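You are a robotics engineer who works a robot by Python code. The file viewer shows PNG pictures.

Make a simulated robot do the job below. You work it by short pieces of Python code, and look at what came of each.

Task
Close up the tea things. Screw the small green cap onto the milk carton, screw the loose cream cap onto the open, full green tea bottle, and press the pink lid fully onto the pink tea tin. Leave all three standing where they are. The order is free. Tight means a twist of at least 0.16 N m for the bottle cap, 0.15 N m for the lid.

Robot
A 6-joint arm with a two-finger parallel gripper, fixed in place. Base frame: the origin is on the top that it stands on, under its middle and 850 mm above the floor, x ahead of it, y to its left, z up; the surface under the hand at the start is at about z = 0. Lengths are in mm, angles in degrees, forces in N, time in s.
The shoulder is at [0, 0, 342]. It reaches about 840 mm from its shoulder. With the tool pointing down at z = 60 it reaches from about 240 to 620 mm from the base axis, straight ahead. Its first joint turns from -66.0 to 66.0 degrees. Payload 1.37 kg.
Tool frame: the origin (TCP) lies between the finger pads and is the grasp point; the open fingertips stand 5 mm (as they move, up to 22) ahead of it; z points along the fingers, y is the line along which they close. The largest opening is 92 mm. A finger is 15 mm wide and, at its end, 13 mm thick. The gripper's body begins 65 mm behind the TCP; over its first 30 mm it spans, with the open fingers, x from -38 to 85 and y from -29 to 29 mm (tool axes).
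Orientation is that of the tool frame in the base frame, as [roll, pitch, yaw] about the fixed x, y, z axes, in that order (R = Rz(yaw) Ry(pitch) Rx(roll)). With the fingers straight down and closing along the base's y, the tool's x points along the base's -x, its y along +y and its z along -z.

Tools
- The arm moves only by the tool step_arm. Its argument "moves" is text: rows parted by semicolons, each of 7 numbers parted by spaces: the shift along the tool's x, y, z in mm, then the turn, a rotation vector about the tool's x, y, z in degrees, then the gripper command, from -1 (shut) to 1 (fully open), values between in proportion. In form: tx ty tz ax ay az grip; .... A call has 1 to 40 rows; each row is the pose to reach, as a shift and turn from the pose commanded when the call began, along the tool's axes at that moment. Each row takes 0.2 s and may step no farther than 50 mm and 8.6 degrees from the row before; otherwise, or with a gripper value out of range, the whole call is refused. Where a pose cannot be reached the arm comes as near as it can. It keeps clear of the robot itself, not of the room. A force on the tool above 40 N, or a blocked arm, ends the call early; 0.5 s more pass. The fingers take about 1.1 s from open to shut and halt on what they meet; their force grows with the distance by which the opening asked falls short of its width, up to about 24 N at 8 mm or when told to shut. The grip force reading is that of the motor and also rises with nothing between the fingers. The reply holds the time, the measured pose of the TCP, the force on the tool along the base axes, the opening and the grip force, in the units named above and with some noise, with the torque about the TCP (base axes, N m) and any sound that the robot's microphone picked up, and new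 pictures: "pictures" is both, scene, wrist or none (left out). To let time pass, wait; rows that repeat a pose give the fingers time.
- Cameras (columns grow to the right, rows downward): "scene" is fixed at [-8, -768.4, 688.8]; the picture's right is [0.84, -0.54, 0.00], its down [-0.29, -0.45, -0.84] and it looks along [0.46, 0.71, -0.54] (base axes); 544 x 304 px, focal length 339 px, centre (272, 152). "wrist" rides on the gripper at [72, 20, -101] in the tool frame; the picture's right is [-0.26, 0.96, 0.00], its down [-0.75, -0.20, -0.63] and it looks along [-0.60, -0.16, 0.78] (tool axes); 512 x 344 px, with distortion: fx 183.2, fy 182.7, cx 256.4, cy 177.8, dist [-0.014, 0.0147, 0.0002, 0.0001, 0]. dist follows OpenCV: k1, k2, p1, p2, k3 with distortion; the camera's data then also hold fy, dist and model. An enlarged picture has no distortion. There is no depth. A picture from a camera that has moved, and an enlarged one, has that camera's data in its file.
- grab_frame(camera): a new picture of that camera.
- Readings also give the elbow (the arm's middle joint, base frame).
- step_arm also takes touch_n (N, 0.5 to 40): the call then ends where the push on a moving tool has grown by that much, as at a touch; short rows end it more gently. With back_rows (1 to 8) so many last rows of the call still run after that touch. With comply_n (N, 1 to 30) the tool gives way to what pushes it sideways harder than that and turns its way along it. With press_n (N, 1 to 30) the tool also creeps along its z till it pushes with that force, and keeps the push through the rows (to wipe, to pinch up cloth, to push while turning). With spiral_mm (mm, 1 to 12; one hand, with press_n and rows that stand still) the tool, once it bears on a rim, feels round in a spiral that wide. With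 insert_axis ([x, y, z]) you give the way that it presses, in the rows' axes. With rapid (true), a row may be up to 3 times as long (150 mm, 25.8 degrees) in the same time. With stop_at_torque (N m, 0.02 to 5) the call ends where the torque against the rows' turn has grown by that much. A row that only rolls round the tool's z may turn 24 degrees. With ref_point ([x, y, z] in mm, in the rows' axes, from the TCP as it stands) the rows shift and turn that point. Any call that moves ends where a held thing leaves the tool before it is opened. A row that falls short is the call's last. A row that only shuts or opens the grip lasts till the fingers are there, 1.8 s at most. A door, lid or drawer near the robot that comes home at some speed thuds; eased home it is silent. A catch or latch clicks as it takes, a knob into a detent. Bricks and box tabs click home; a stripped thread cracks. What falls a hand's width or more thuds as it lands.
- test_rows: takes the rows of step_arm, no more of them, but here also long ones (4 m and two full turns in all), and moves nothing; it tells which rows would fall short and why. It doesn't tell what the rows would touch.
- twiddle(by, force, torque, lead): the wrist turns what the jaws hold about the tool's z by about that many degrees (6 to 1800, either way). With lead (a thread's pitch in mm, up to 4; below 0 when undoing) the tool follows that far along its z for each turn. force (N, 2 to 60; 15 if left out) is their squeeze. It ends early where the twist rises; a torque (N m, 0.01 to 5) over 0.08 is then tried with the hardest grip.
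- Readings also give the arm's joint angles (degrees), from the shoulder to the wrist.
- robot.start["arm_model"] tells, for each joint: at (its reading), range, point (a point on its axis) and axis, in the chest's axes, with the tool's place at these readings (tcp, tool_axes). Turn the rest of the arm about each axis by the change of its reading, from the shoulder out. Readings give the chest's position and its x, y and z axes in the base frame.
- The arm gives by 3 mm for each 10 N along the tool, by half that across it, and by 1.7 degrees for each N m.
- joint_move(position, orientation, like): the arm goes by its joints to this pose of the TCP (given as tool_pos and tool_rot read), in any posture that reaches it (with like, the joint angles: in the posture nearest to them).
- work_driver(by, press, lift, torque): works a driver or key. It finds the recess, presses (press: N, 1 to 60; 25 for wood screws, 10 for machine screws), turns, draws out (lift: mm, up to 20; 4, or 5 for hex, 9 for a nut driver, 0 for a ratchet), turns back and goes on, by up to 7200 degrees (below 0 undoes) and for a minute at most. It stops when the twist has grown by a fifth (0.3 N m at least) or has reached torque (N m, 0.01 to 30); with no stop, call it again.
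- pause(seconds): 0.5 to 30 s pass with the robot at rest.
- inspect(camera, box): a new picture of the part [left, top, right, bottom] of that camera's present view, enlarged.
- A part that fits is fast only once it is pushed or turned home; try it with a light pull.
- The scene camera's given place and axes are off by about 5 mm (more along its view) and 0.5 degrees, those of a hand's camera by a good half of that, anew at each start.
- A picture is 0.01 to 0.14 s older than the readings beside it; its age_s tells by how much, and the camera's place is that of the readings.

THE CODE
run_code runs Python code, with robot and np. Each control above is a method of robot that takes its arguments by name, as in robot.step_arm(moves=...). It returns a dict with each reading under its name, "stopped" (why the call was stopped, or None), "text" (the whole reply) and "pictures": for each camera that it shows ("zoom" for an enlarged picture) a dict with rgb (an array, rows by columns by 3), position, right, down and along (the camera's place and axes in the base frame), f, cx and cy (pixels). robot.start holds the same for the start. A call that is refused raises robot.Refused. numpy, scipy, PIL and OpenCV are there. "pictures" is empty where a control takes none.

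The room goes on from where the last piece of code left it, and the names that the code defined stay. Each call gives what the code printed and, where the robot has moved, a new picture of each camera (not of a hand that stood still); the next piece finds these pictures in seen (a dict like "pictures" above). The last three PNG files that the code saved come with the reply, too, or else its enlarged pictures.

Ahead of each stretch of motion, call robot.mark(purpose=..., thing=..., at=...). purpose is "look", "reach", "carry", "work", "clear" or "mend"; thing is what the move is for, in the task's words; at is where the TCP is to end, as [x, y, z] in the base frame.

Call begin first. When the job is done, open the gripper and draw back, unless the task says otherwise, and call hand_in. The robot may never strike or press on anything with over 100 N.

Request:
begin()

```text
The code runs in /workdir/runs/start0.
clock: 0.0
tool_pos: [344.6, 48.1, 429.2]
tool_rot: [-180.0, 0.0, -179.9]
force: [0.2, -0.2, 0.8]
moment: [-0.01, 0.01, 0.01]
grip_width: 92.0
gripper_force: 0.0
joint angles: [-7.8, 6.8, 0.0, 104.0, 0.0, 69.2, 7.8]
elbow: [70.8, 9.4, 696.0]
chest position: [-1.2, 0.2, 342.8]
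chest axes: [[1.0, 0.0004, 0.0], [-0.0004, 1.0, 0.0], [0.0, 0.0, 1.0]]
at 0 s; pictures: scene, wrist
```

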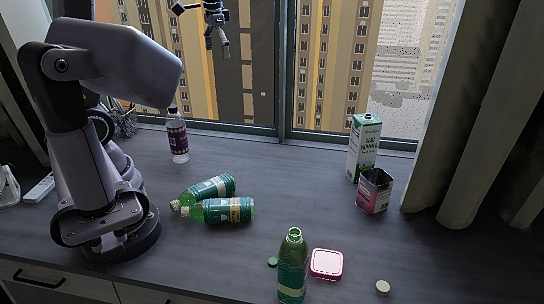

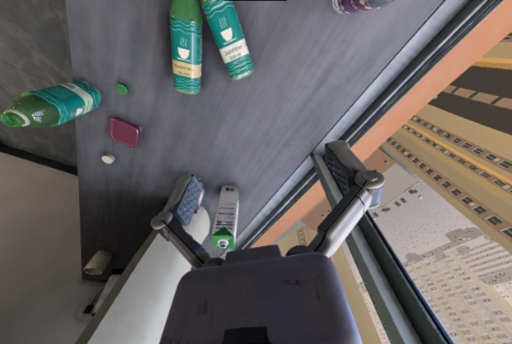

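```python
print(robot.start.keys())
for k,v in robot.start.items():
    if k not in('pictures',): print(k,v)
for c,p in robot.start['pictures'].items():
    print(c,{k:v for k,v in p.items() if k!='rgb'})
z1=robot.inspect(camera='scene',box=[330,100,420,220])
z2=robot.inspect(camera='scene',box=[255,215,405,304])
z3=robot.inspect(camera='wrist',box=[0,50,170,180])
for z in (z1,z2,z3):
    p=z['pictures']['zoom']; print(p['rgb'].shape,{k:v for k,v in p.items() if k!='rgb'})
```

```text
dict_keys(['stopped', 'text', 'clock', 'tool_pos', 'tool_rot', 'force', 'moment', 'grip_width', 'gripper_force', 'joint angles', 'elbow', 'chest position', 'chest axes', 'pictures', 'arm_model'])
stopped None
text clock: 0.0
tool_pos: [344.6, 48.1, 429.2]
tool_rot: [-180.0, 0.0, -179.9]
force: [0.2, -0.2, 0.8]
moment: [-0.01, 0.01, 0.01]
grip_width: 92.0
gripper_force: 0.0
joint angles: [-7.8, 6.8, 0.0, 104.0, 0.0, 69.2, 7.8]
elbow: [70.8, 9.4, 696.0]
chest position: [-1.2, 0.2, 342.8]
chest axes: [[1.0, 0.0004, 0.0], [-0.0004, 1.0, 0.0], [0.0, 0.0, 1.0]]
clock 0.0
tool_pos [344.6, 48.1, 429.2]
tool_rot [-180.0, 0.0, -179.9]
force [0.2, -0.2, 0.8]
moment [-0.01, 0.01, 0.01]
grip_width 92.0
gripper_force 0.0
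joint angles [-7.8, 6.8, 0.0, 104.0, 0.0, 69.2, 7.8]
elbow [70.8, 9.4, 696.0]
chest position [-1.2, 0.2, 342.8]
chest axes [[1.0, 0.0004, 0.0], [-0.0004, 1.0, 0.0], [0.0, 0.0, 1.0]]
arm_model {'at': [-7.81, 6.79, 0.0, 103.95, 0.0, 69.22, 7.76], 'range': [[-64.0, 64.0], [-84.0, 118.0], [0.0, 0.0], [2.0, 147.0], [-164.0, 164.0], [-115.0, 115.0], [-172.0, 172.0]], 'point': [[0.0, 0.0, -122.0], [0.0, 0.0, 0.0], [12.6, 1.7, 106.8], [71.9, 9.9, 352.3], [166.1, 22.8, 348.9], [343.5, 47.1, 281.1], [343.6, 47.1, 213.1]], 'axis': [[0.0, 0.0, -1.0], [-0.1359, 0.9907, 0.0], [0.0, 0.0, 0.0], [-0.1359, 0.9907, 0.0], [0.9265, 0.1271, -0.3541], [-0.1359, 0.9907, -0.0001], [0.0007, 0.0001, -1.0]], 'slides': [False, False, False, False, False, False, False], 'tcp': [343.7, 47.1, 87.1], 'tool_axes': [[-1.0, -0.001, -0.0007], [-0.001, 1.0, 0.0], [0.0007, 0.0001, -1.0]]}
scene {'position': array([  -8. , -768.4,  688.8]), 'right': array([ 0.8413, -0.5406,  0.    ]), 'down': array([-0.2903, -0.4518, -0.8435]), 'along': array([ 0.456 ,  0.7097, -0.5371]), 'f': 339.2, 'cx': 272.0, 'cy': 152.0, 'age_s': 0.027}
wrist {'position': array([271.9,  68. , 529.8]), 'right': array([2.615e-01, 9.652e-01, 9.000e-04]), 'down': array([ 0.7527, -0.2045,  0.6258]), 'along': array([ 0.6042, -0.1629, -0.78  ]), 'f': 183.2, 'cx': 256.4, 'cy': 177.8, 'fy': 182.7, 'dist': array([-0.014 ,  0.0147,  0.0002,  0.0001,  0.    ]), 'model': 'radial', 'age_s': 0.028}
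(304, 544, 3) {'position': array([  -8. , -768.4,  688.8]), 'right': array([ 0.8413, -0.5406,  0.    ]), 'down': array([-0.2903, -0.4518, -0.8435]), 'along': array([ 0.456 ,  0.7097, -0.5371]), 'f': 859.4, 'cx': 11.1, 'cy': 131.7, 'age_s': 0.027}
(304, 544, 3) {'position': array([  -8. , -768.4,  688.8]), 'right': array([ 0.8413, -0.5406,  0.    ]), 'down': array([-0.2903, -0.4518, -0.8435]), 'along': array([ 0.456 ,  0.7097, -0.5371]), 'f': 1158.8, 'cx': 73.9, 'cy': -215.2, 'age_s': 0.027}
(346, 512, 3) {'position': array([271.9,  68. , 529.8]), 'right': array([2.615e-01, 9.652e-01, 9.000e-04]), 'down': array([ 0.7527, -0.2045,  0.6258]), 'along': array([ 0.6042, -0.1629, -0.78  ]), 'f': 484.2, 'cx': 698.1, 'cy': 339.6, 'age_s': 0.028}
at 0 s; pictures: 002_zoom.png, 003_zoom.png, 004_zoom.png
```

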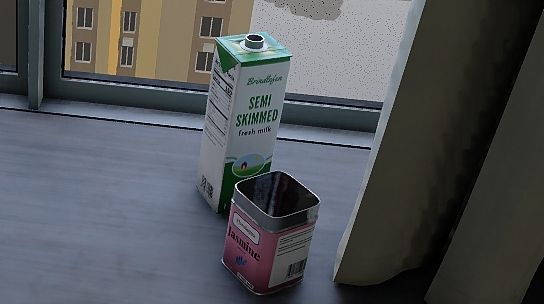

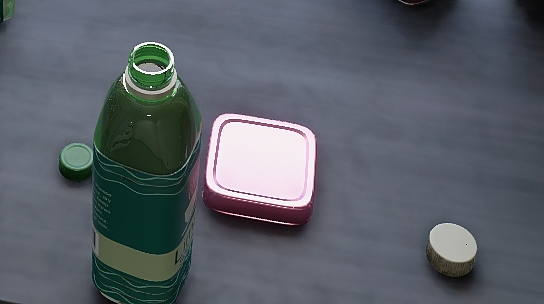

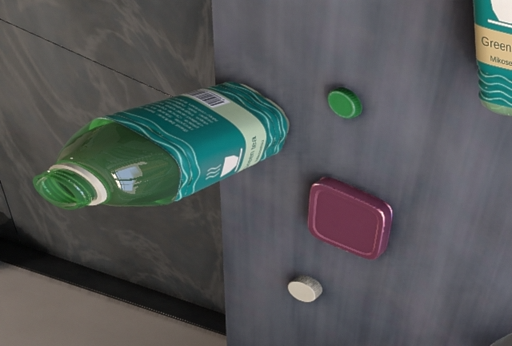

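```python
import cv2
from PIL import Image, ImageDraw
from scipy.spatial.transform import Rotation as Rot
from scipy.optimize import least_squares
def ray(p,u,v):
    if 'dist' in p:
        K=np.array([[p['f'],0,p['cx']],[0,p.get('fy',p['f']),p['cy']],[0,0,1]])
        x,y=cv2.undistortPoints(np.array([[[u,v]]],float),K,np.array(p['dist']))[0,0]
    else:
        x=(u-p['cx'])/p['f']; y=(v-p['cy'])/p['f']
    d=np.array(p['along'])+x*np.array(p['right'])+y*np.array(p['down'])
    return np.array(p['position'],float),d/np.linalg.norm(d)
def onz(p,u,v,z):
    o,d=ray(p,u,v); return o+d*(z-o[2])/d[2]
def proj(p,X):
    X=np.atleast_2d(X)-np.array(p['position'])
    c=np.stack([X@np.array(p['right']),X@np.array(p['down']),X@np.array(p['along'])],1)
    if 'dist' in p:
        K=np.array([[p['f'],0,p['cx']],[0,p.get('fy',p['f']),p['cy']],[0,0,1]])
        return cv2.projectPoints(c,np.zeros(3),np.zeros(3),K,np.array(p['dist']))[0][:,0]
    return np.stack([p['cx']+p['f']*c[:,0]/c[:,2],p['cy']+p['f']*c[:,1]/c[:,2]],1)
def tri(*obs):
    A=np.zeros((3,3));b=np.zeros(3);rs=[]
    for p,u,v in obs:
        o,d=ray(p,u,v);M=np.eye(3)-np.outer(d,d);A+=M;b+=M@o;rs.append((o,M))
    X=np.linalg.solve(A,b)
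    return X.round(1),[round(float(np.linalg.norm(M@(X-o))),1) for o,M in rs]
def zoom(cam,box):
    return robot.inspect(camera=cam,box=box)['pictures']['zoom']
def zoomat(cam,u,v,w):
    h=w*(304/544 if cam=='scene' else 344/512)
    return zoom(cam,[int(round(u-w/2)),int(round(v-h/2)),int(round(u+w/2)),int(round(v+h/2))])
def save(p,name,s=2,pts=None,gam=1.0):
    a=p['rgb']
    if gam!=1: a=(255*(a/255.)**gam).astype(np.uint8)
    im=Image.fromarray(a).resize((a.shape[1]*s,a.shape[0]*s),Image.BICUBIC)
    if pts is not None:
        d=ImageDraw.Draw(im)
        for u,v in pts:
            x=(u+.5)*s-.5;y=(v+.5)*s-.5
            d.ellipse([x-1,y-1,x+1,y+1],fill=(255,0,0))
    im.save(name)
S={}
S['carton']=zoomat('scene',367,120,60)
S['tin']=zoomat('scene',375,190,96)
S['neck']=zoomat('scene',294,238,60)
for k in S: save(S[k],k+'.png',gam=.7)
```

```text
at 0 s; pictures: carton.png, tin.png, neck.png
```

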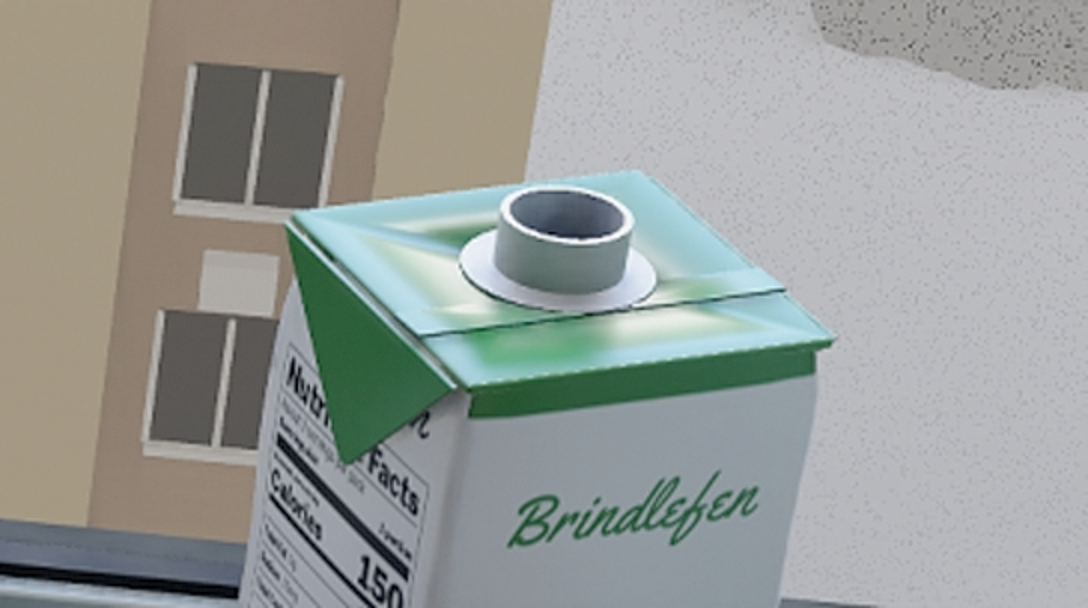

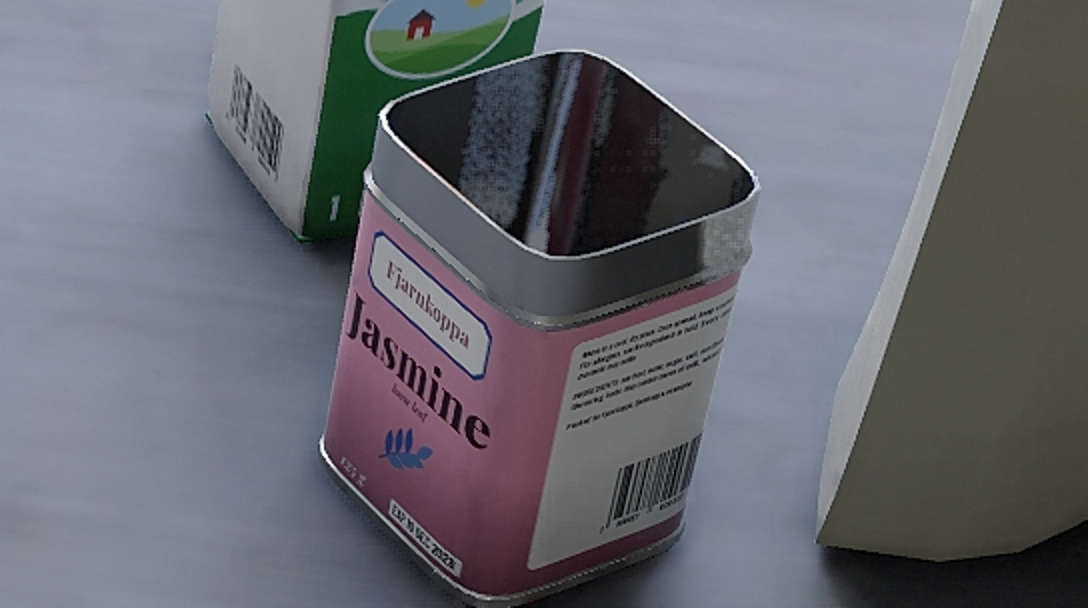

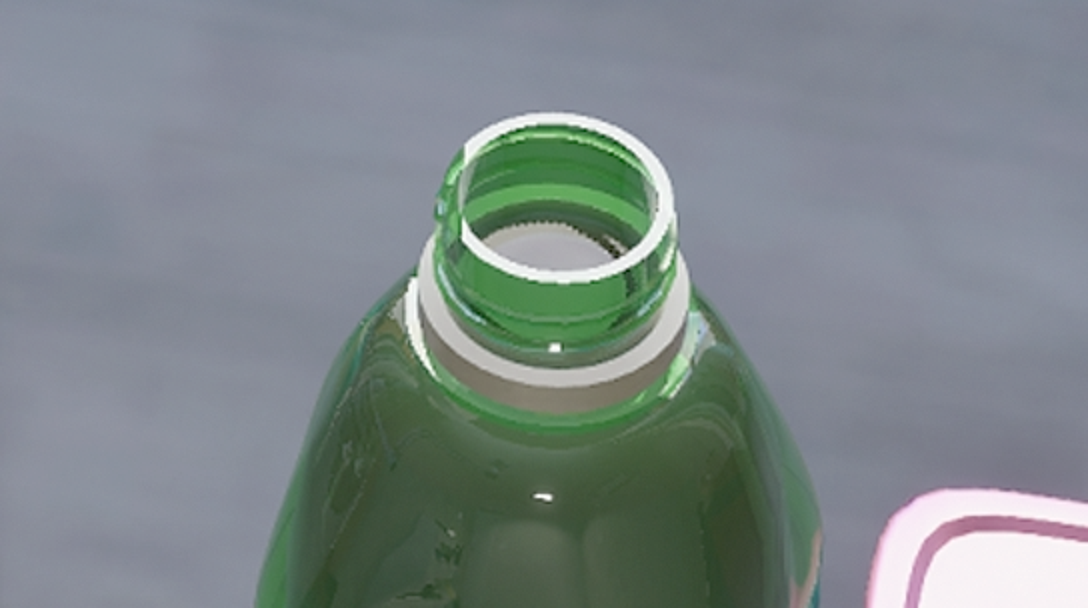

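```python
W={}
W['carton']=zoomat('wrist',222,222,100)
W['neck']=zoomat('wrist',42,110,84)
W['lid']=zoomat('wrist',120,125,125)
for k in W: save(W[k],'w'+k+'.png',gam=.8)
```

```text
at 0 s; pictures: wcarton.png, wneck.png, wlid.png
```

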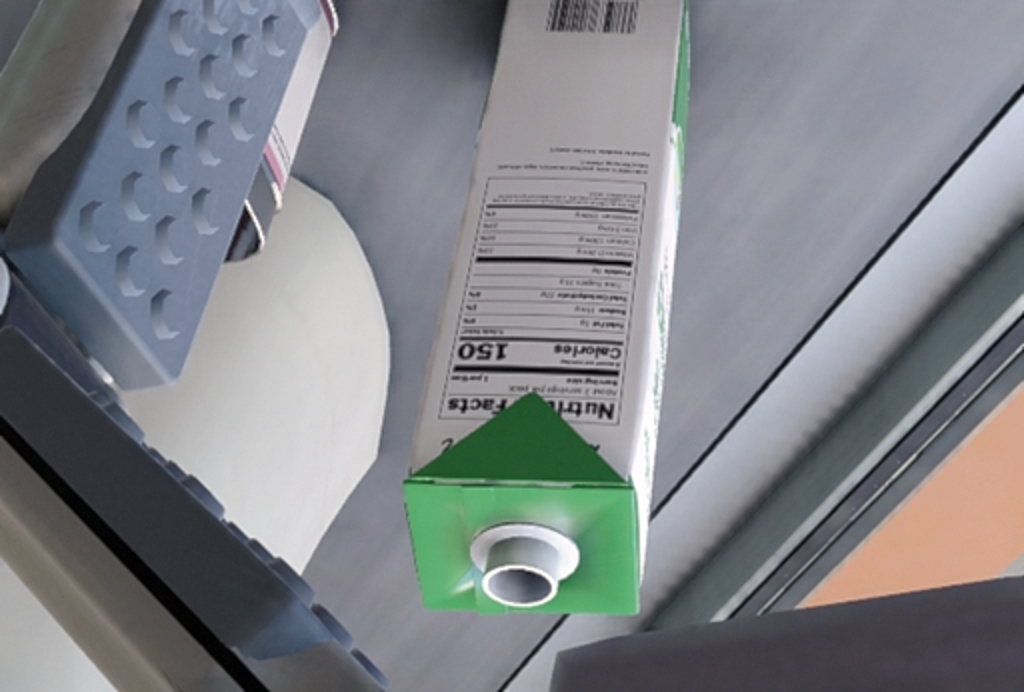

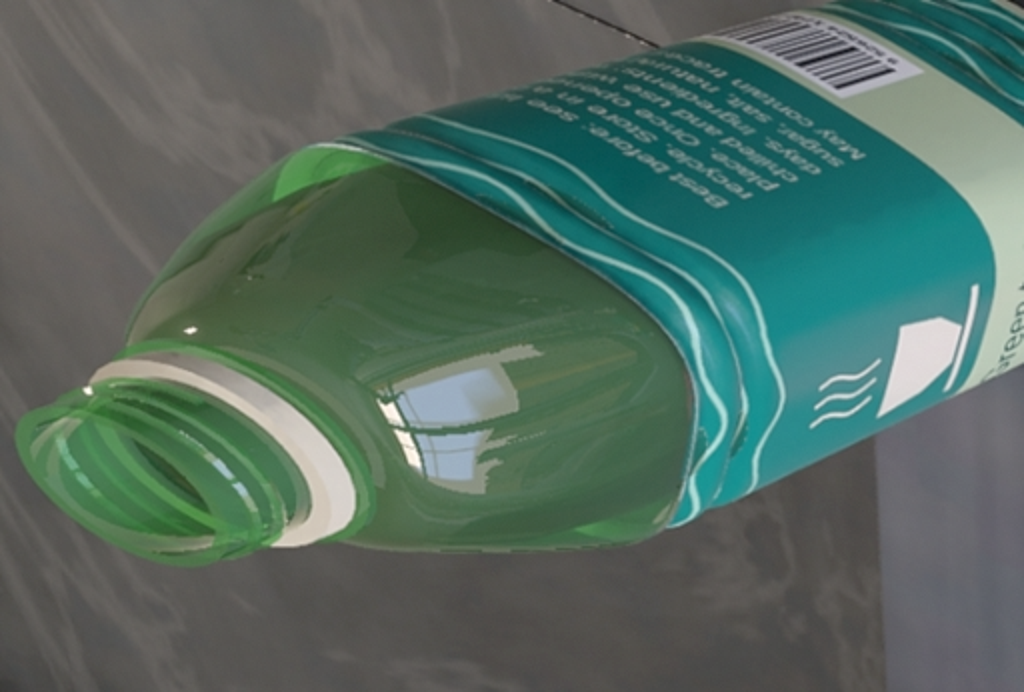

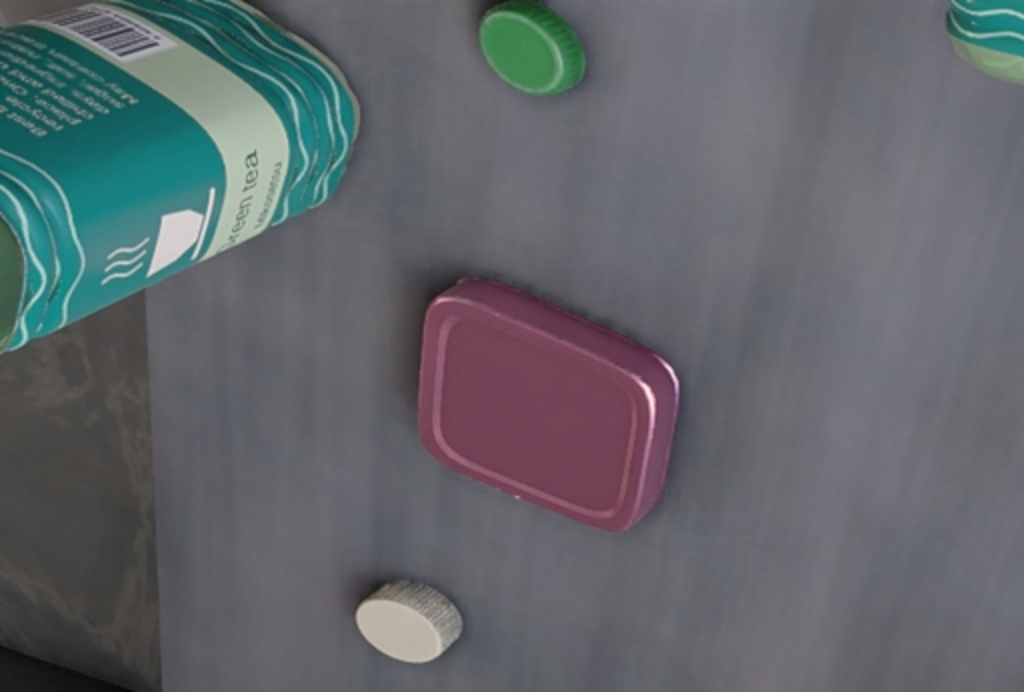

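```python
S['g']=zoomat('scene',275,264,50)
S['lid']=zoomat('scene',326,264,80)
S['c']=zoomat('scene',383,287,50)
for k in ('g','lid','c'): save(S[k],k+'.png',gam=.7)
```

```text
at 0 s; pictures: g.png, lid.png, c.png
```

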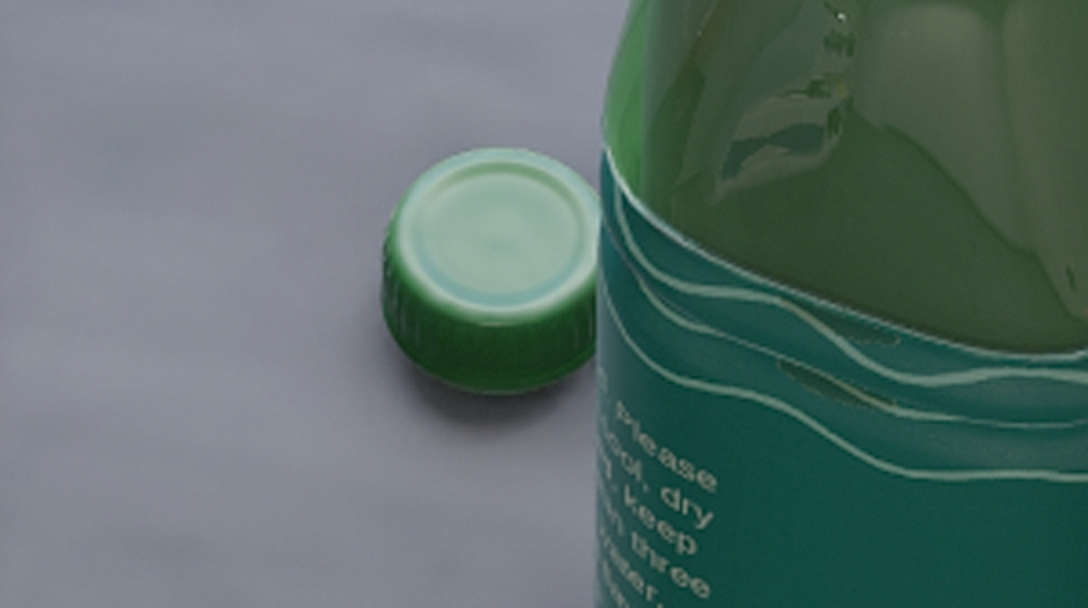

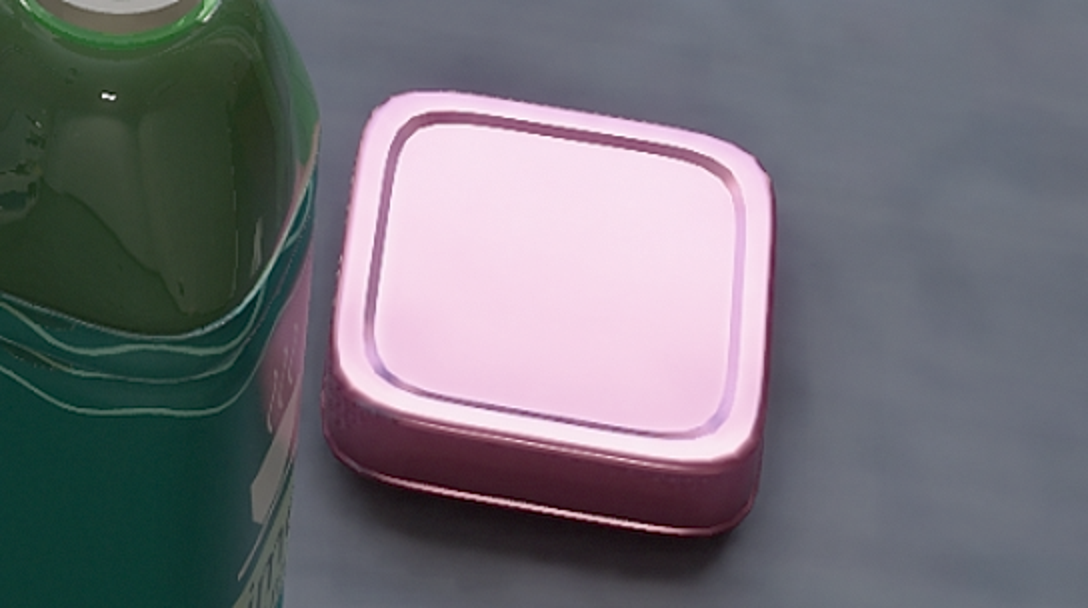

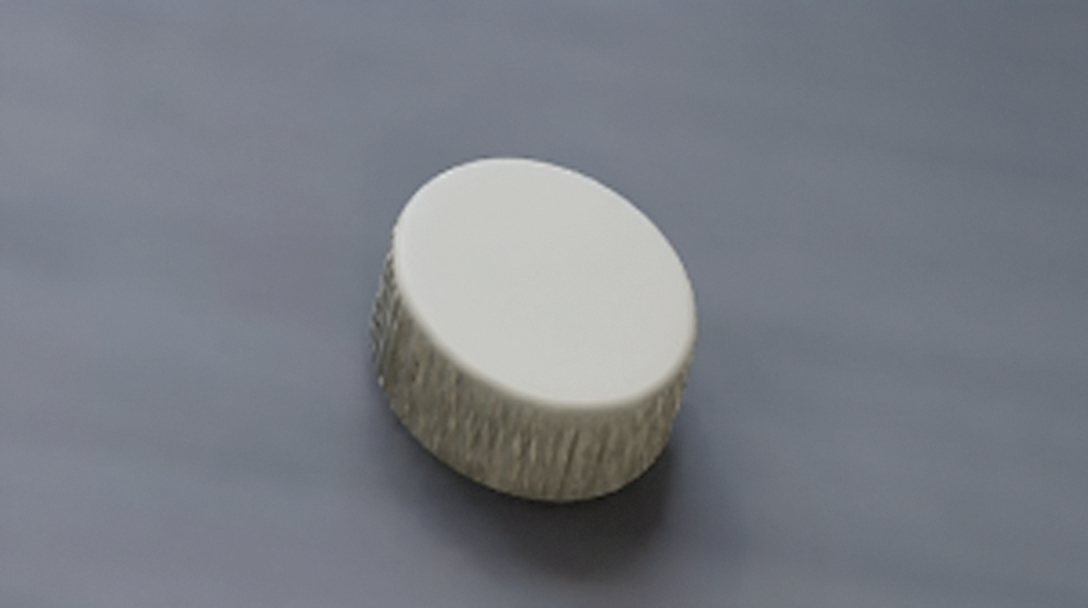

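```python
def h(u,v): return ((u+.5)/2-.5,(v+.5)/2-.5)
def O(p,u,v): return (p,)+h(u,v)
print('carton neck',tri(O(S['carton'],566,215),O(W['carton'],520,586)))
print('carton flange',tri(O(S['carton'],558,269),O(W['carton'],525,555)))
print('carton corner',tri(O(S['carton'],469,389),O(W['carton'],405,483)))
print('carton corner',tri(O(S['carton'],293,215),O(W['carton'],636,488)))
print('carton corner',tri(O(S['carton'],641,171),O(W['carton'],639,613)))
print('carton corner',tri(O(S['carton'],835,341),O(W['carton'],424,609)))
print('carton flap',tri(O(S['carton'],345,465),O(W['carton'],533,393)))
print('bottle neck',tri(O(S['neck'],558,197),O(W['neck'],125,488)))
print('g',tri(O(S['g'],497,235),O(W['lid'],521,48)))
print('c',tri(O(S['c'],545,283),O(W['lid'],398,630)))
print('lid',tri(O(S['lid'],556,272),O(W['lid'],535,411)))
print('carton base',onz(S['tin'],*h(302,242),0),onz(S['tin'],*h(205,118),0))
for uv in [(320,450),(490,606),(680,540)]: print('tin base',onz(S['tin'],*h(*uv),0))
for z in (90,100,110):
  print(z,[onz(S['tin'],*h(*uv),z).round(1) for uv in [(381,105),(580,49),(759,182),(565,259)]])
print('curtain',[onz(S['tin'],*h(*uv),0).round(1) for uv in [(817,543),(1000,560)]])
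```

```text
carton neck (array([ 723.9, -156.8,  237.2]), [2.6, 2.6])
carton flange (array([ 724.1, -156.8,  227.1]), [2.6, 2.6])
carton corner (array([ 682.9, -177.2,  225.5]), [2.5, 2.5])
carton corner (array([ 703.9, -115.2,  225. ]), [2.9, 2.9])
carton corner (array([ 766. , -136.1,  225.6]), [2.9, 2.9])
carton corner (array([ 745. , -198.4,  226. ]), [2.5, 2.5])
carton flap (array([ 691.4, -146.2,  194.8]), [2.5, 2.5])
bottle neck (array([ 282.8, -395.2,  204.2]), [1.3, 1.3])
g (array([ 294.1, -298.9,   16.1]), [1.8, 1.8])
c (array([ 463.4, -496.5,   20.8]), [1.6, 1.6])
lid (array([ 398.8, -376.3,   22.2]), [3.0, 3.0])
carton base [ 694.74677734 -170.0342086     0.        ] [ 713.41057793 -109.1512717     0.        ]
tin base [ 633.81939363 -239.62326527    0.        ]
tin base [ 627.39373212 -307.65896962    0.        ]
tin base [ 688.16464179 -317.06543962    0.        ]
90 [array([ 662.7, -216.3,   90. ]), array([ 727.2, -226.9,   90. ]), array([ 720.5, -293.9,   90. ]), array([ 653.8, -289.2,   90. ])]
100 [array([ 651.5, -225.5,  100. ]), array([ 714.9, -235.9,  100. ]), array([ 708.4, -301.8,  100. ]), array([ 642.7, -297.2,  100. ])]
110 [array([ 640.3, -234.8,  110. ]), array([ 702.7, -245. ,  110. ]), array([ 696.2, -309.7,  110. ]), array([ 631.7, -305.2,  110. ])]
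curtain [array([ 717.6, -337.4,    0. ]), array([ 752.7, -367.7,    0. ])]
at 0 s; pictures: none, as the robot has not moved
```

```python
S['grip']=zoom('scene',[150,0,270,67]); save(S['grip'],'grip.png',gam=.6)
sc=robot.grab_frame(camera='scene')['pictures']['scene']; save(sc,'scene.png',s=3,gam=.6)
wr=robot.grab_frame(camera='wrist')['pictures']['wrist']; save(wr,'wrist.png',s=3,gam=.8)
AM=robot.start['arm_model']; CH=np.array(robot.start['chest position'])
def fk(q,all=False):
    T=np.eye(4);pts=[]
    for i in range(7):
        a=np.array(AM['axis'][i]);p=np.array(AM['point'][i])
        pts.append(T[:3,:3]@p+T[:3,3]+[0,0,342])
        if np.linalg.norm(a)==0: continue
        R=Rot.from_rotvec(a/np.linalg.norm(a)*np.radians(q[i]-AM['at'][i])).as_matrix()
        M=np.eye(4);M[:3,:3]=R;M[:3,3]=p-R@p;T=T@M
    P=T[:3,:3]@np.array(AM['tcp'])+T[:3,3]+[0,0,342]
    R=T[:3,:3]@np.array(AM['tool_axes']).T
    return (P,R,pts) if all else (P,R)
idx=[0,1,3,4,5,6]
def ik(P,R,q0):
    lo=np.array([AM['range'][i][0] for i in idx]);hi=np.array([AM['range'][i][1] for i in idx]);lo[2]=11
    def full(x):
        q=np.zeros(7);q[idx]=x;return q
    def f(x):
        p,r=fk(full(x));return np.r_[p-P,200*Rot.from_matrix(r@R.T).as_rotvec()]
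    s=least_squares(f,np.clip(np.array(q0,float)[idx],lo+1e-3,hi-1e-3),bounds=(lo,hi))
    return full(s.x).round(1),round(float(np.linalg.norm(s.fun)),2)
R0=np.diag([-1.,1,-1])
def Rz(a): return Rot.from_euler('z',a,degrees=True).as_matrix()
def Ry(a): return Rot.from_euler('y',a,degrees=True).as_matrix()
def ori(az,tilt): return Rz(az)@Ry(-tilt)@R0   # fingers lean toward azimuth az
print(ori(0,30))
for tilt in (40,45,50,60):
  for da in (-40,-35,-30,0,30,35,40):
    R=ori(-12+da,tilt);P=np.array([724,-157,229])-R[:,2]*13
    print(tilt,da,ik(P,R,[12,60,0,50,0,30,0]))
```

```text
[[-0.8660254  0.         0.5      ]
 [ 0.         1.         0.       ]
 [-0.5        0.        -0.8660254]]
40 -40 (array([  4.7,  81.1,   0. ,  11. , -32.3,  61.9,  56.1]), 2.1)
40 -35 (array([  5.4,  74.5,   0. ,  25.9, -32.6,  52.4,  55.6]), 0.0)
40 -30 (array([  6.2,  71. ,   0. ,  33.9, -31.8,  45.6,  52.4]), 0.0)
40 0 (array([12.3, 64.5,  0. , 48.5,  0.4, 27.1, -0.6]), 0.0)
40 30 (array([ 18.3,  71.2,   0. ,  33.3,  31.9,  46.1, -52.7]), 0.0)
40 35 (array([ 19.2,  75. ,   0. ,  24.8,  32.6,  53.1, -55.7]), 0.0)
40 40 (array([ 19.9,  81.2,   0. ,  11. ,  32.5,  62.1, -56.6]), 2.7)
45 -40 (array([  3.8,  74.7,   0. ,  27.9, -41.9,  52.1,  67.3]), 0.0)
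45 -35 (array([  4.6,  70.8,   0. ,  36.8, -42.7,  44.7,  66.2]), 0.0)
45 -30 (array([  5.5,  68.2,   0. ,  42.7, -42.5,  38.5,  63.3]), 0.0)
45 0 (array([12.3, 62.4,  0. , 55.7,  0.7, 16.9, -0.9]), 0.0)
45 30 (array([ 19.1,  68.4,   0. ,  42.2,  42.6,  39. , -63.6]), 0.0)
45 35 (array([ 20. ,  71.1,   0. ,  36.1,  42.7,  45.3, -66.3]), 0.0)
45 40 (array([ 20.8,  75.2,   0. ,  26.7,  41.8,  53. , -67.2]), 0.0)
50 -40 (array([  2.9,  72.2,   0. ,  36.4, -52.2,  47.1,  77.8]), 0.0)
50 -35 (array([  3.8,  69. ,   0. ,  43.6, -54.2,  40.3,  77.7]), 0.0)
50 -30 (array([  4.8,  66.6,   0. ,  48.9, -55.7,  34.1,  76.5]), 0.0)
50 0 (array([12.3, 61.2,  0. , 61.5,  1.8,  7.4, -1.9]), 0.0)
50 30 (array([ 19.8,  66.8,   0. ,  48.5,  55.5,  34.7, -76.6]), 0.0)
50 35 (array([ 20.7,  69.2,   0. ,  43. ,  54. ,  40.9, -77.7]), 0.0)
50 40 (array([ 21.6,  72.5,   0. ,  35.6,  51.9,  47.8, -77.7]), 0.0)
60 -40 (array([  1.5,  70.8,   0. ,  45.9, -73.3,  44.3,  98.6]), 0.0)
60 -35 (array([  2.5,  68. ,   0. ,  52.3, -78.8,  38.3, 102. ]), 0.0)
60 -30 (array([  3.6,  65.8,   0. ,  57.3, -85. ,  32.7, 105.7]), 0.0)
60 0 (array([ 12.3,  60.6,   0. ,  69.7,  -1.5, -10.3,   1.3]), 0.0)
60 30 (array([  21. ,   66. ,    0. ,   56.9,   84.3,   33.2, -105.2]), 0.0)
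60 35 (array([  22.1,   68.2,    0. ,   51.7,   78.2,   38.8, -101.6]), 0.0)
60 40 (array([ 23.1,  71.1,   0. ,  45.2,  72.8,  44.9, -98.2]), 0.0)
at 0 s; pictures: grip.png, scene.png, wrist.png
```

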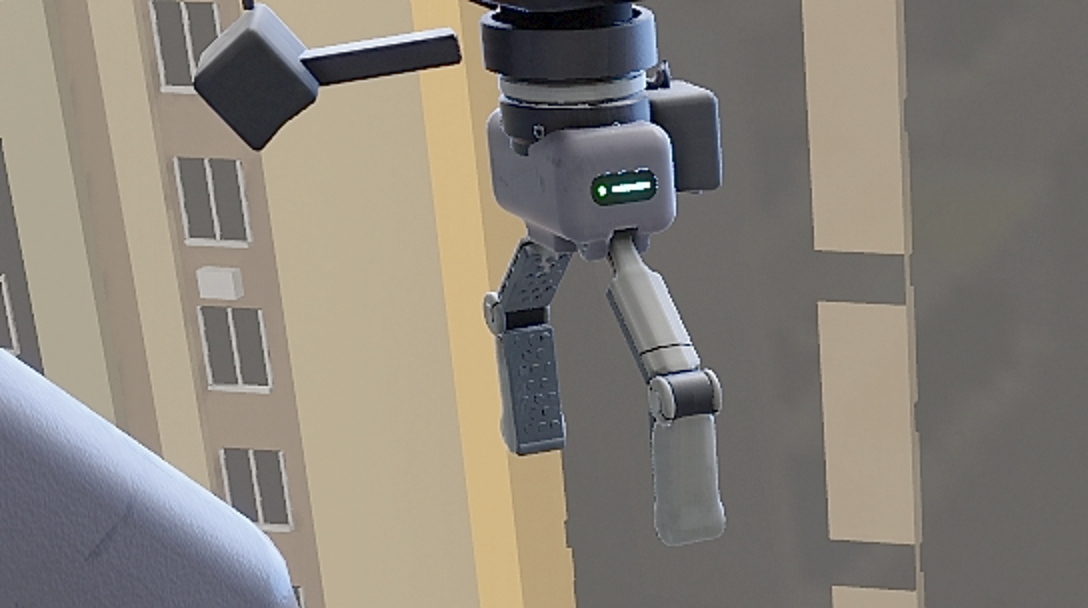

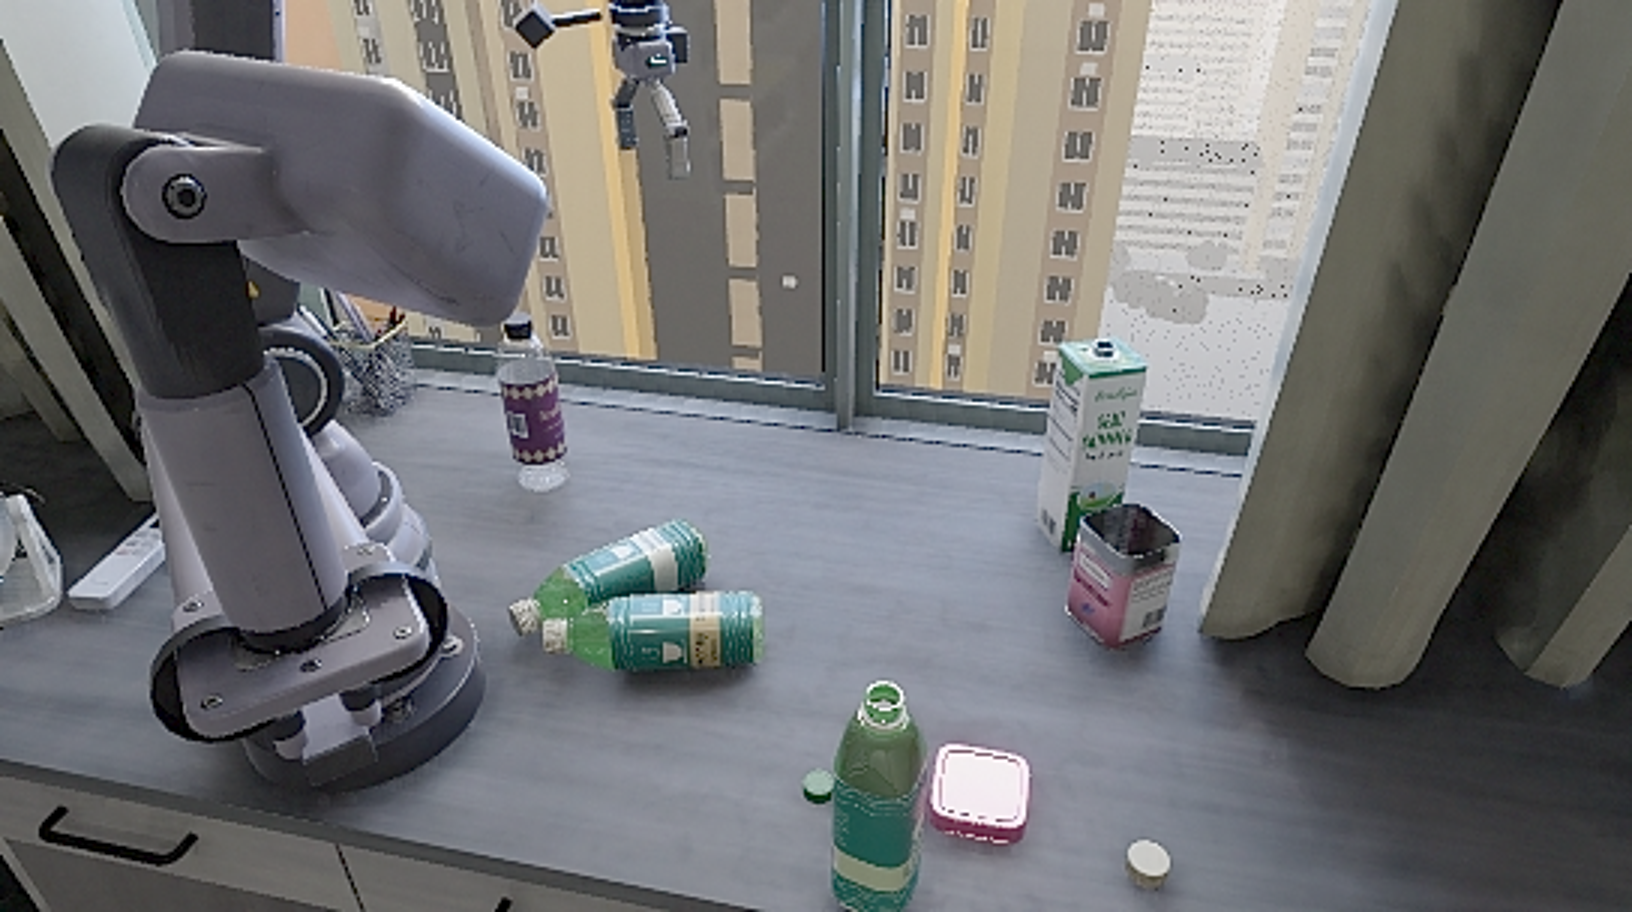

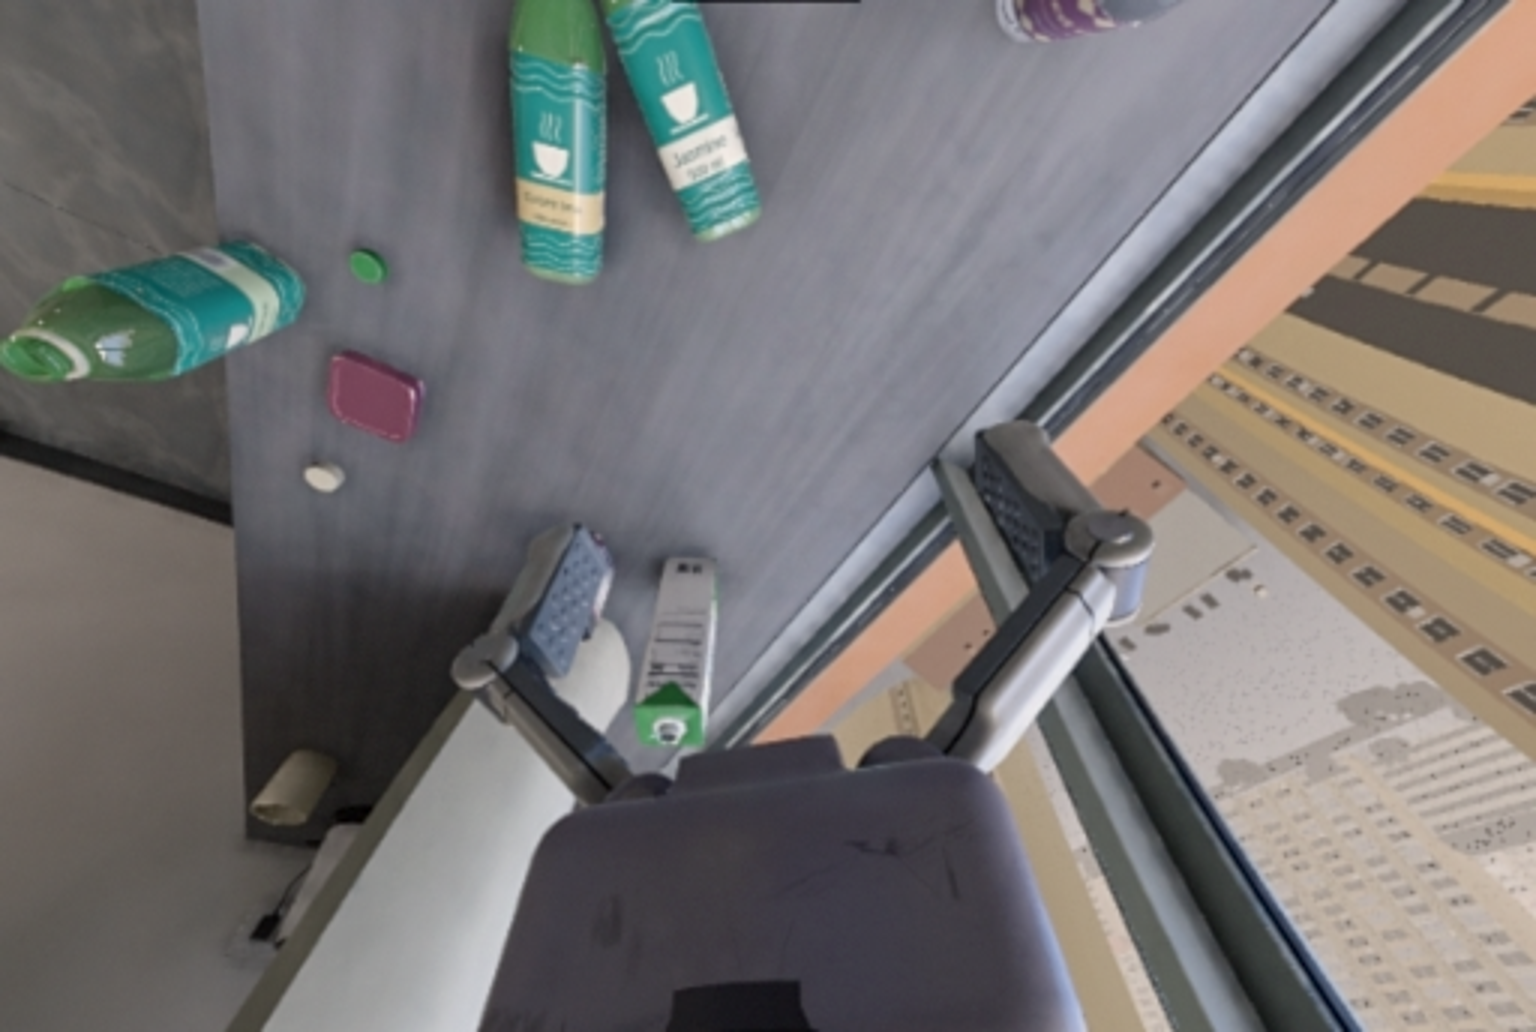

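```python
a=zoom('scene',[0,130,250,290]); save(a,'a.png',gam=.55,pts=proj(a,[[0,0,0],[0,0,100],[0,0,220]]))
b=zoom('scene',[0,0,270,170]); save(b,'b.png',gam=.55,pts=proj(b,[[0,0,342],[0,0,220],[35,5,520]]))
for uv in [(520,615),(555,635),(700,550),(760,630),(540,480)]:
    print(uv,onz(sc,uv[0]/3,uv[1]/3,30).round())
```

```text
(520, 615) [155.  16.  30.]
(555, 635) [174. -29.  30.]
(700, 550) [349.  13.  30.]
(760, 630) [ 340. -128.   30.]
(540, 480) [253. 232.  30.]
at 0 s; pictures: a.png, b.png
```

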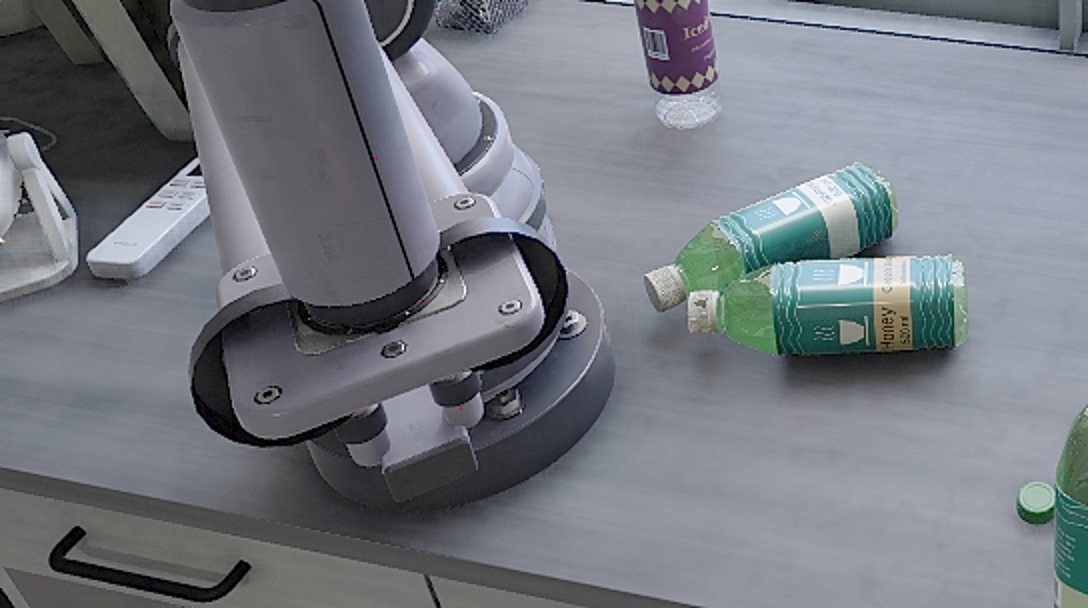

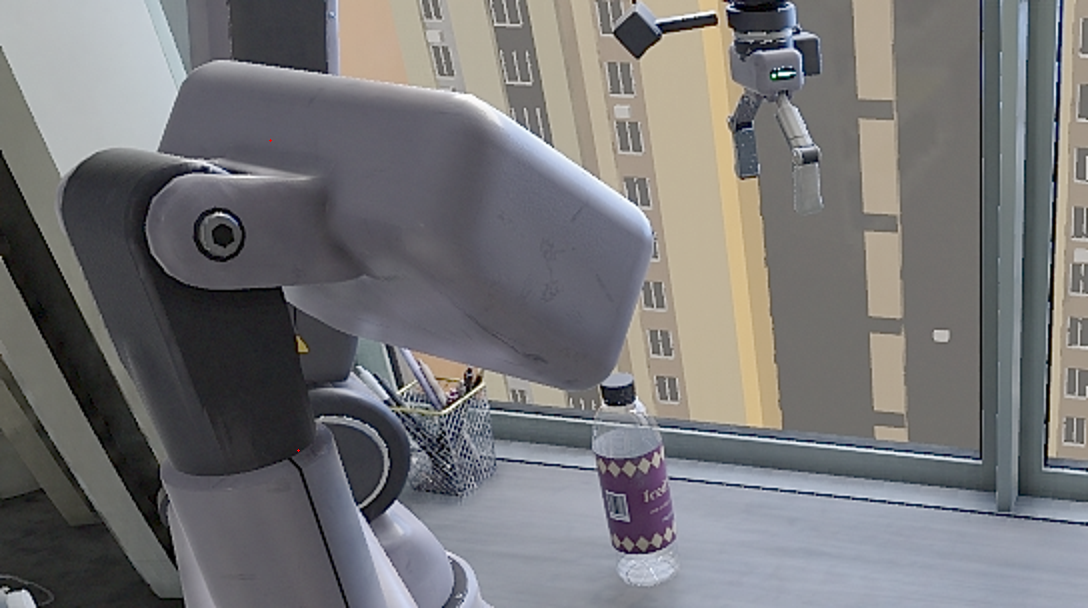

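```python
from scipy.spatial.transform import Slerp
def pose(r): return np.array(r['tool_pos'],float),Rot.from_euler('xyz',r['tool_rot'],degrees=True).as_matrix()
last=robot.start
CP,CR=pose(last); CG=1.0
def gw(w): return float(np.clip(w/46-1,-1,1))
def rowtxt(poses,P0=None,Rr=None):
    P0=CP if P0 is None else P0; Rr=CR if Rr is None else Rr
    out=[]
    for P,R,g in poses:
        t=Rr.T@(np.array(P)-P0); a=Rot.from_matrix(Rr.T@R).as_rotvec(degrees=True)
        out.append(' '.join('%.3f'%x for x in (*t,*a,g)))
    return '; '.join(out)
def path(wps,v=40,w=7,blend=0.35,ease=True):
    # wps: list of (P,R,g); corners rounded; returns rows with eased start and end
    pts=[(CP,CR,CG)]+[(np.array(P,float),R,g) for P,R,g in wps]
    L=[max(np.linalg.norm(b[0]-a[0])/v,np.degrees(Rot.from_matrix(a[1].T@b[1]).magnitude())/w,1e-3) for a,b in zip(pts,pts[1:])]
    s=np.r_[0,np.cumsum(L)]
    sl=Slerp(s,Rot.from_matrix([p[1] for p in pts]))
    Ps=np.array([p[0] for p in pts])
    lin=lambda x: np.array([np.interp(x,s,Ps[:,k]) for k in range(3)])
    def at(x):
        for i in range(1,len(s)-1):
            b=blend*min(L[i-1],L[i])
            if abs(x-s[i])<b:
                t=(x-s[i]+b)/(2*b)
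                return (1-t)**2*lin(s[i]-b)+2*t*(1-t)*Ps[i]+t*t*lin(s[i]+b)
        return lin(x)
    n=max(1,int(np.ceil(s[-1]+(1.7 if ease else 0))))
    wt=np.ones(n)
    if ease:
        for k,f in enumerate((.4,.75)):
            if k<n: wt[k]=min(wt[k],f); wt[-1-k]=min(wt[-1-k],f)
    xs=np.minimum(np.cumsum(wt)/wt.sum()*s[-1],s[-1])
    return [(at(x),sl(x).as_matrix(),float(np.interp(x,s,[p[2] for p in pts]))) for x in xs]
def show(r):
    print(r['text'])
LOG=[]
def run(poses,**kw):
    global CP,CR,CG,last
    r=robot.step_arm(moves=rowtxt(poses),**kw); last=r; LOG.append(r)
    if r['stopped'] or 'press_n' in kw or 'comply_n' in kw: CP,CR=pose(r)
    else: CP,CR=np.array(poses[-1][0],float),poses[-1][1]
    CG=poses[-1][2]; show(r); return r
def test(wps):
    print(robot.test_rows(moves=rowtxt(wps))['text'])
test([((460,-250,330),ori(-30,15),0),((430,-460,160),ori(-47,22),0),((459,-492,22),ori(-47,22),0),((420,-450,260),ori(-47,22),0),((283,-395,225),ori(-47,22),0),((283,-395,225),ori(-47,0),0)])
test([((300,-280,200),ori(-20,40),0),((285,-295,22),ori(-20,40),0)])
test([((390,-370,200),ori(-40,35),0),((394,-372,18),ori(-40,35),0)])
```

```text
every row is in reach
would fall short: row 2 (row 2: joint 6 at its end (1 is at the shoulder); short by 167.0 mm and 0.0 degrees; another posture of the arm reaches the last pose)
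would fall short: row 1, 2 (row 1: the arm can't take that pose from this posture; short by 66.0 mm and 7.0 degrees; another posture of the arm reaches the last pose)
at 0 s; pictures: scene, wrist
```

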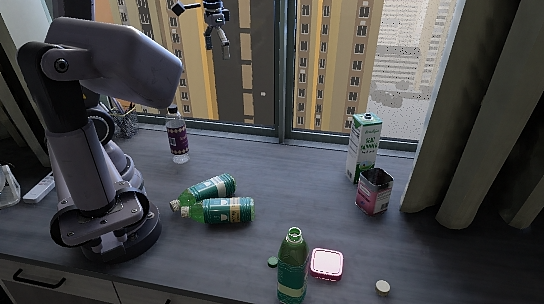

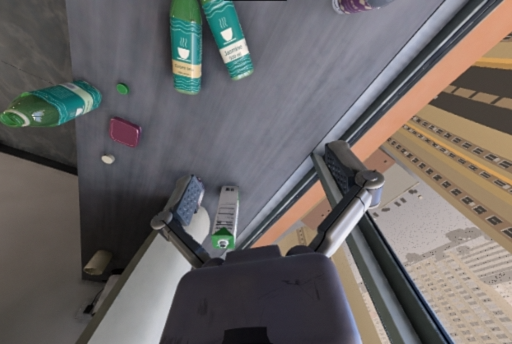

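```python
BOT=np.array([283,-395,204.])
def segd(p,a,b):
    t=np.clip((p-a)@(b-a)/((b-a)@(b-a)),0,1);return np.linalg.norm(a+t*(b-a)-p)
for tilt,az in [(20,-47),(22,-70),(24,-80),(26,-85),(28,-90),(28,-75)]:
    R=ori(az,tilt);P=np.array([463,-496,11])-R[:,2]*15.5
    q,e=ik(P,R,[45,90,0,40,0,30,0]);_,_,pts=fk(q,True)
    print(tilt,az,q,e,'forearm-neck',round(segd(BOT,pts[4],pts[5])),pts[3].round(),pts[5].round())
q=[54,40,0,70,0,70,-150]
for az in range(100,-221,-20):
    R=ori(az,24);P=BOT-R[:,2]*15.5
    q,e=ik(P,R,q);print(az,q,e)
```

```text
20 -47 [47.  84.5  0.  40.9 -0.  34.6  0.1] 0.0 forearm-neck 98 [ 245. -263.  346.] [ 414. -444.  208.]
22 -70 [ 44.1  84.9   0.   40.4 -16.3  35.8  37.6] 0.0 forearm-neck 115 [ 258. -250.  344.] [ 436. -423.  206.]
24 -80 [ 42.6  85.9   0.   38.7 -23.5  38.3  53.8] 0.0 forearm-neck 124 [ 265. -243.  337.] [ 448. -412.  203.]
26 -85 [ 41.6  86.4   0.   38.2 -28.3  39.4  62.9] 0.0 forearm-neck 130 [ 269. -239.  334.] [ 455. -404.  199.]
28 -90 [ 40.7  87.5   0.   36.4 -32.3  41.8  71.1] 0.0 forearm-neck 135 [ 272. -234.  327.] [ 463. -398.  196.]
28 -75 [ 42.5  83.    0.   47.5 -31.3  29.   57.4] 0.0 forearm-neck 122 [ 265. -243.  355.] [ 437. -401.  196.]
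100 [  58.1   55.     0.    67.9    8.9   79.7 -161.5] 0.0
80 [  60.7   52.5    0.    73.4   15.6   73.7 -147.7] 0.0
60 [  62.8   49.3    0.    80.7   22.1   65.3 -134.9] 0.0
40 [  64.    45.6    0.    88.9   28.4   55.2 -122.4] 1.09
20 [  64.    41.9    0.    97.    34.8   44.  -110. ] 2.63
0 [ 63.4  38.8   0.  104.3  42.1  32.9 -98.4] 0.0
-20 [ 61.   36.3   0.  110.   46.7  21.5 -83.1] 0.0
-40 [ 57.4  34.8   0.  113.4  38.8  11.2 -54.2] 0.0
-60 [ 53.2  34.6   0.  114.  -20.2   8.   26.3] 0.0
-80 [ 49.2  35.5   0.  111.8 -46.3  16.7  73.6] 0.0
-100 [ 46.3  37.6   0.  107.  -44.6  27.8  92.4] 0.0
-120 [ 44.6  40.5   0.  100.4 -38.4  39.3 105.6] 0.0
-140 [ 44.3  44.    0.   92.5 -31.6  50.6 117.6] 0.0
-160 [ 45.2  47.7   0.   84.2 -25.   61.1 129.5] 0.0
-180 [ 47.   51.2   0.   76.4 -18.4  70.3 142. ] 0.0
-200 [ 49.4  54.    0.   70.  -11.8  77.4 155.4] 0.0
-220 [ 52.2  55.8   0.   66.1  -5.   81.7 169.5] 0.0
at 0 s; pictures: none, as the robot has not moved
```

```python
VIEWS=[]
def cam_in_tool(p,r):
    P,R=pose(r);return R.T@(p['position']-P),R.T@np.array([p['right'],p['down'],p['along']]).T
print(cam_in_tool(robot.start['pictures']['wrist'],robot.start))
for k in W: W[k]['tool']=pose(robot.start)
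wr['tool']=pose(robot.start); S['grip']['tool']=pose(robot.start)
Rc=ori(-62,19); CAPC=np.array([465,-497,11.])
Pg=CAPC-Rc[:,2]*15.5
pre=Pg+[0,0,75]
print(ik(Pg,Rc,[45,85,0,40,0,30,0]),ik(pre,Rc,[45,85,0,40,0,30,0]))
ps=path([((470,-330,310),ori(-42,13),gw(70)),(pre,Rc,gw(56))],v=42)
test(ps)
robot.mark(purpose='reach',thing='loose cream cap',at=Pg.round(1).tolist())
r=run(ps)
```

```text
(array([  72.66515724,   20.02685506, -100.6       ]), array([[-2.63184193e-01, -7.52341934e-01, -6.03914766e-01],
       [ 9.64742127e-01, -2.05813397e-01, -1.63954279e-01],
       [-9.00000000e-04, -6.25800000e-01,  7.80000000e-01]]))
(array([45.2, 86.8,  0. , 35. , -8.3, 40.3, 22.3]), 0.0) (array([45.2, 76.3,  0. , 43.5, -8. , 42.3, 21.8]), 0.0)
every row is in reach
clock: 4.2
tool_pos: [461.7, -493.1, 99.1]
tool_rot: [179.7, 18.8, 118.1]
force: [-0.5, -0.2, 0.2]
moment: [-0.01, 0.01, -0.02]
grip_width: 56.4
gripper_force: 0.0
joint angles: [45.5, 76.4, 0.0, 43.3, -7.4, 42.1, 21.0]
elbow: [250.3, -254.0, 396.9]
joints allow a turn about the tool's z of: [150.0, -190.0]
chest position: [-1.2, 0.2, 342.8]
chest axes: [[1.0, 0.0, 0.0], [0.0, 1.0, 0.0], [0.0, 0.0, 1.0]]
at 4 s; pictures: scene, wrist
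```

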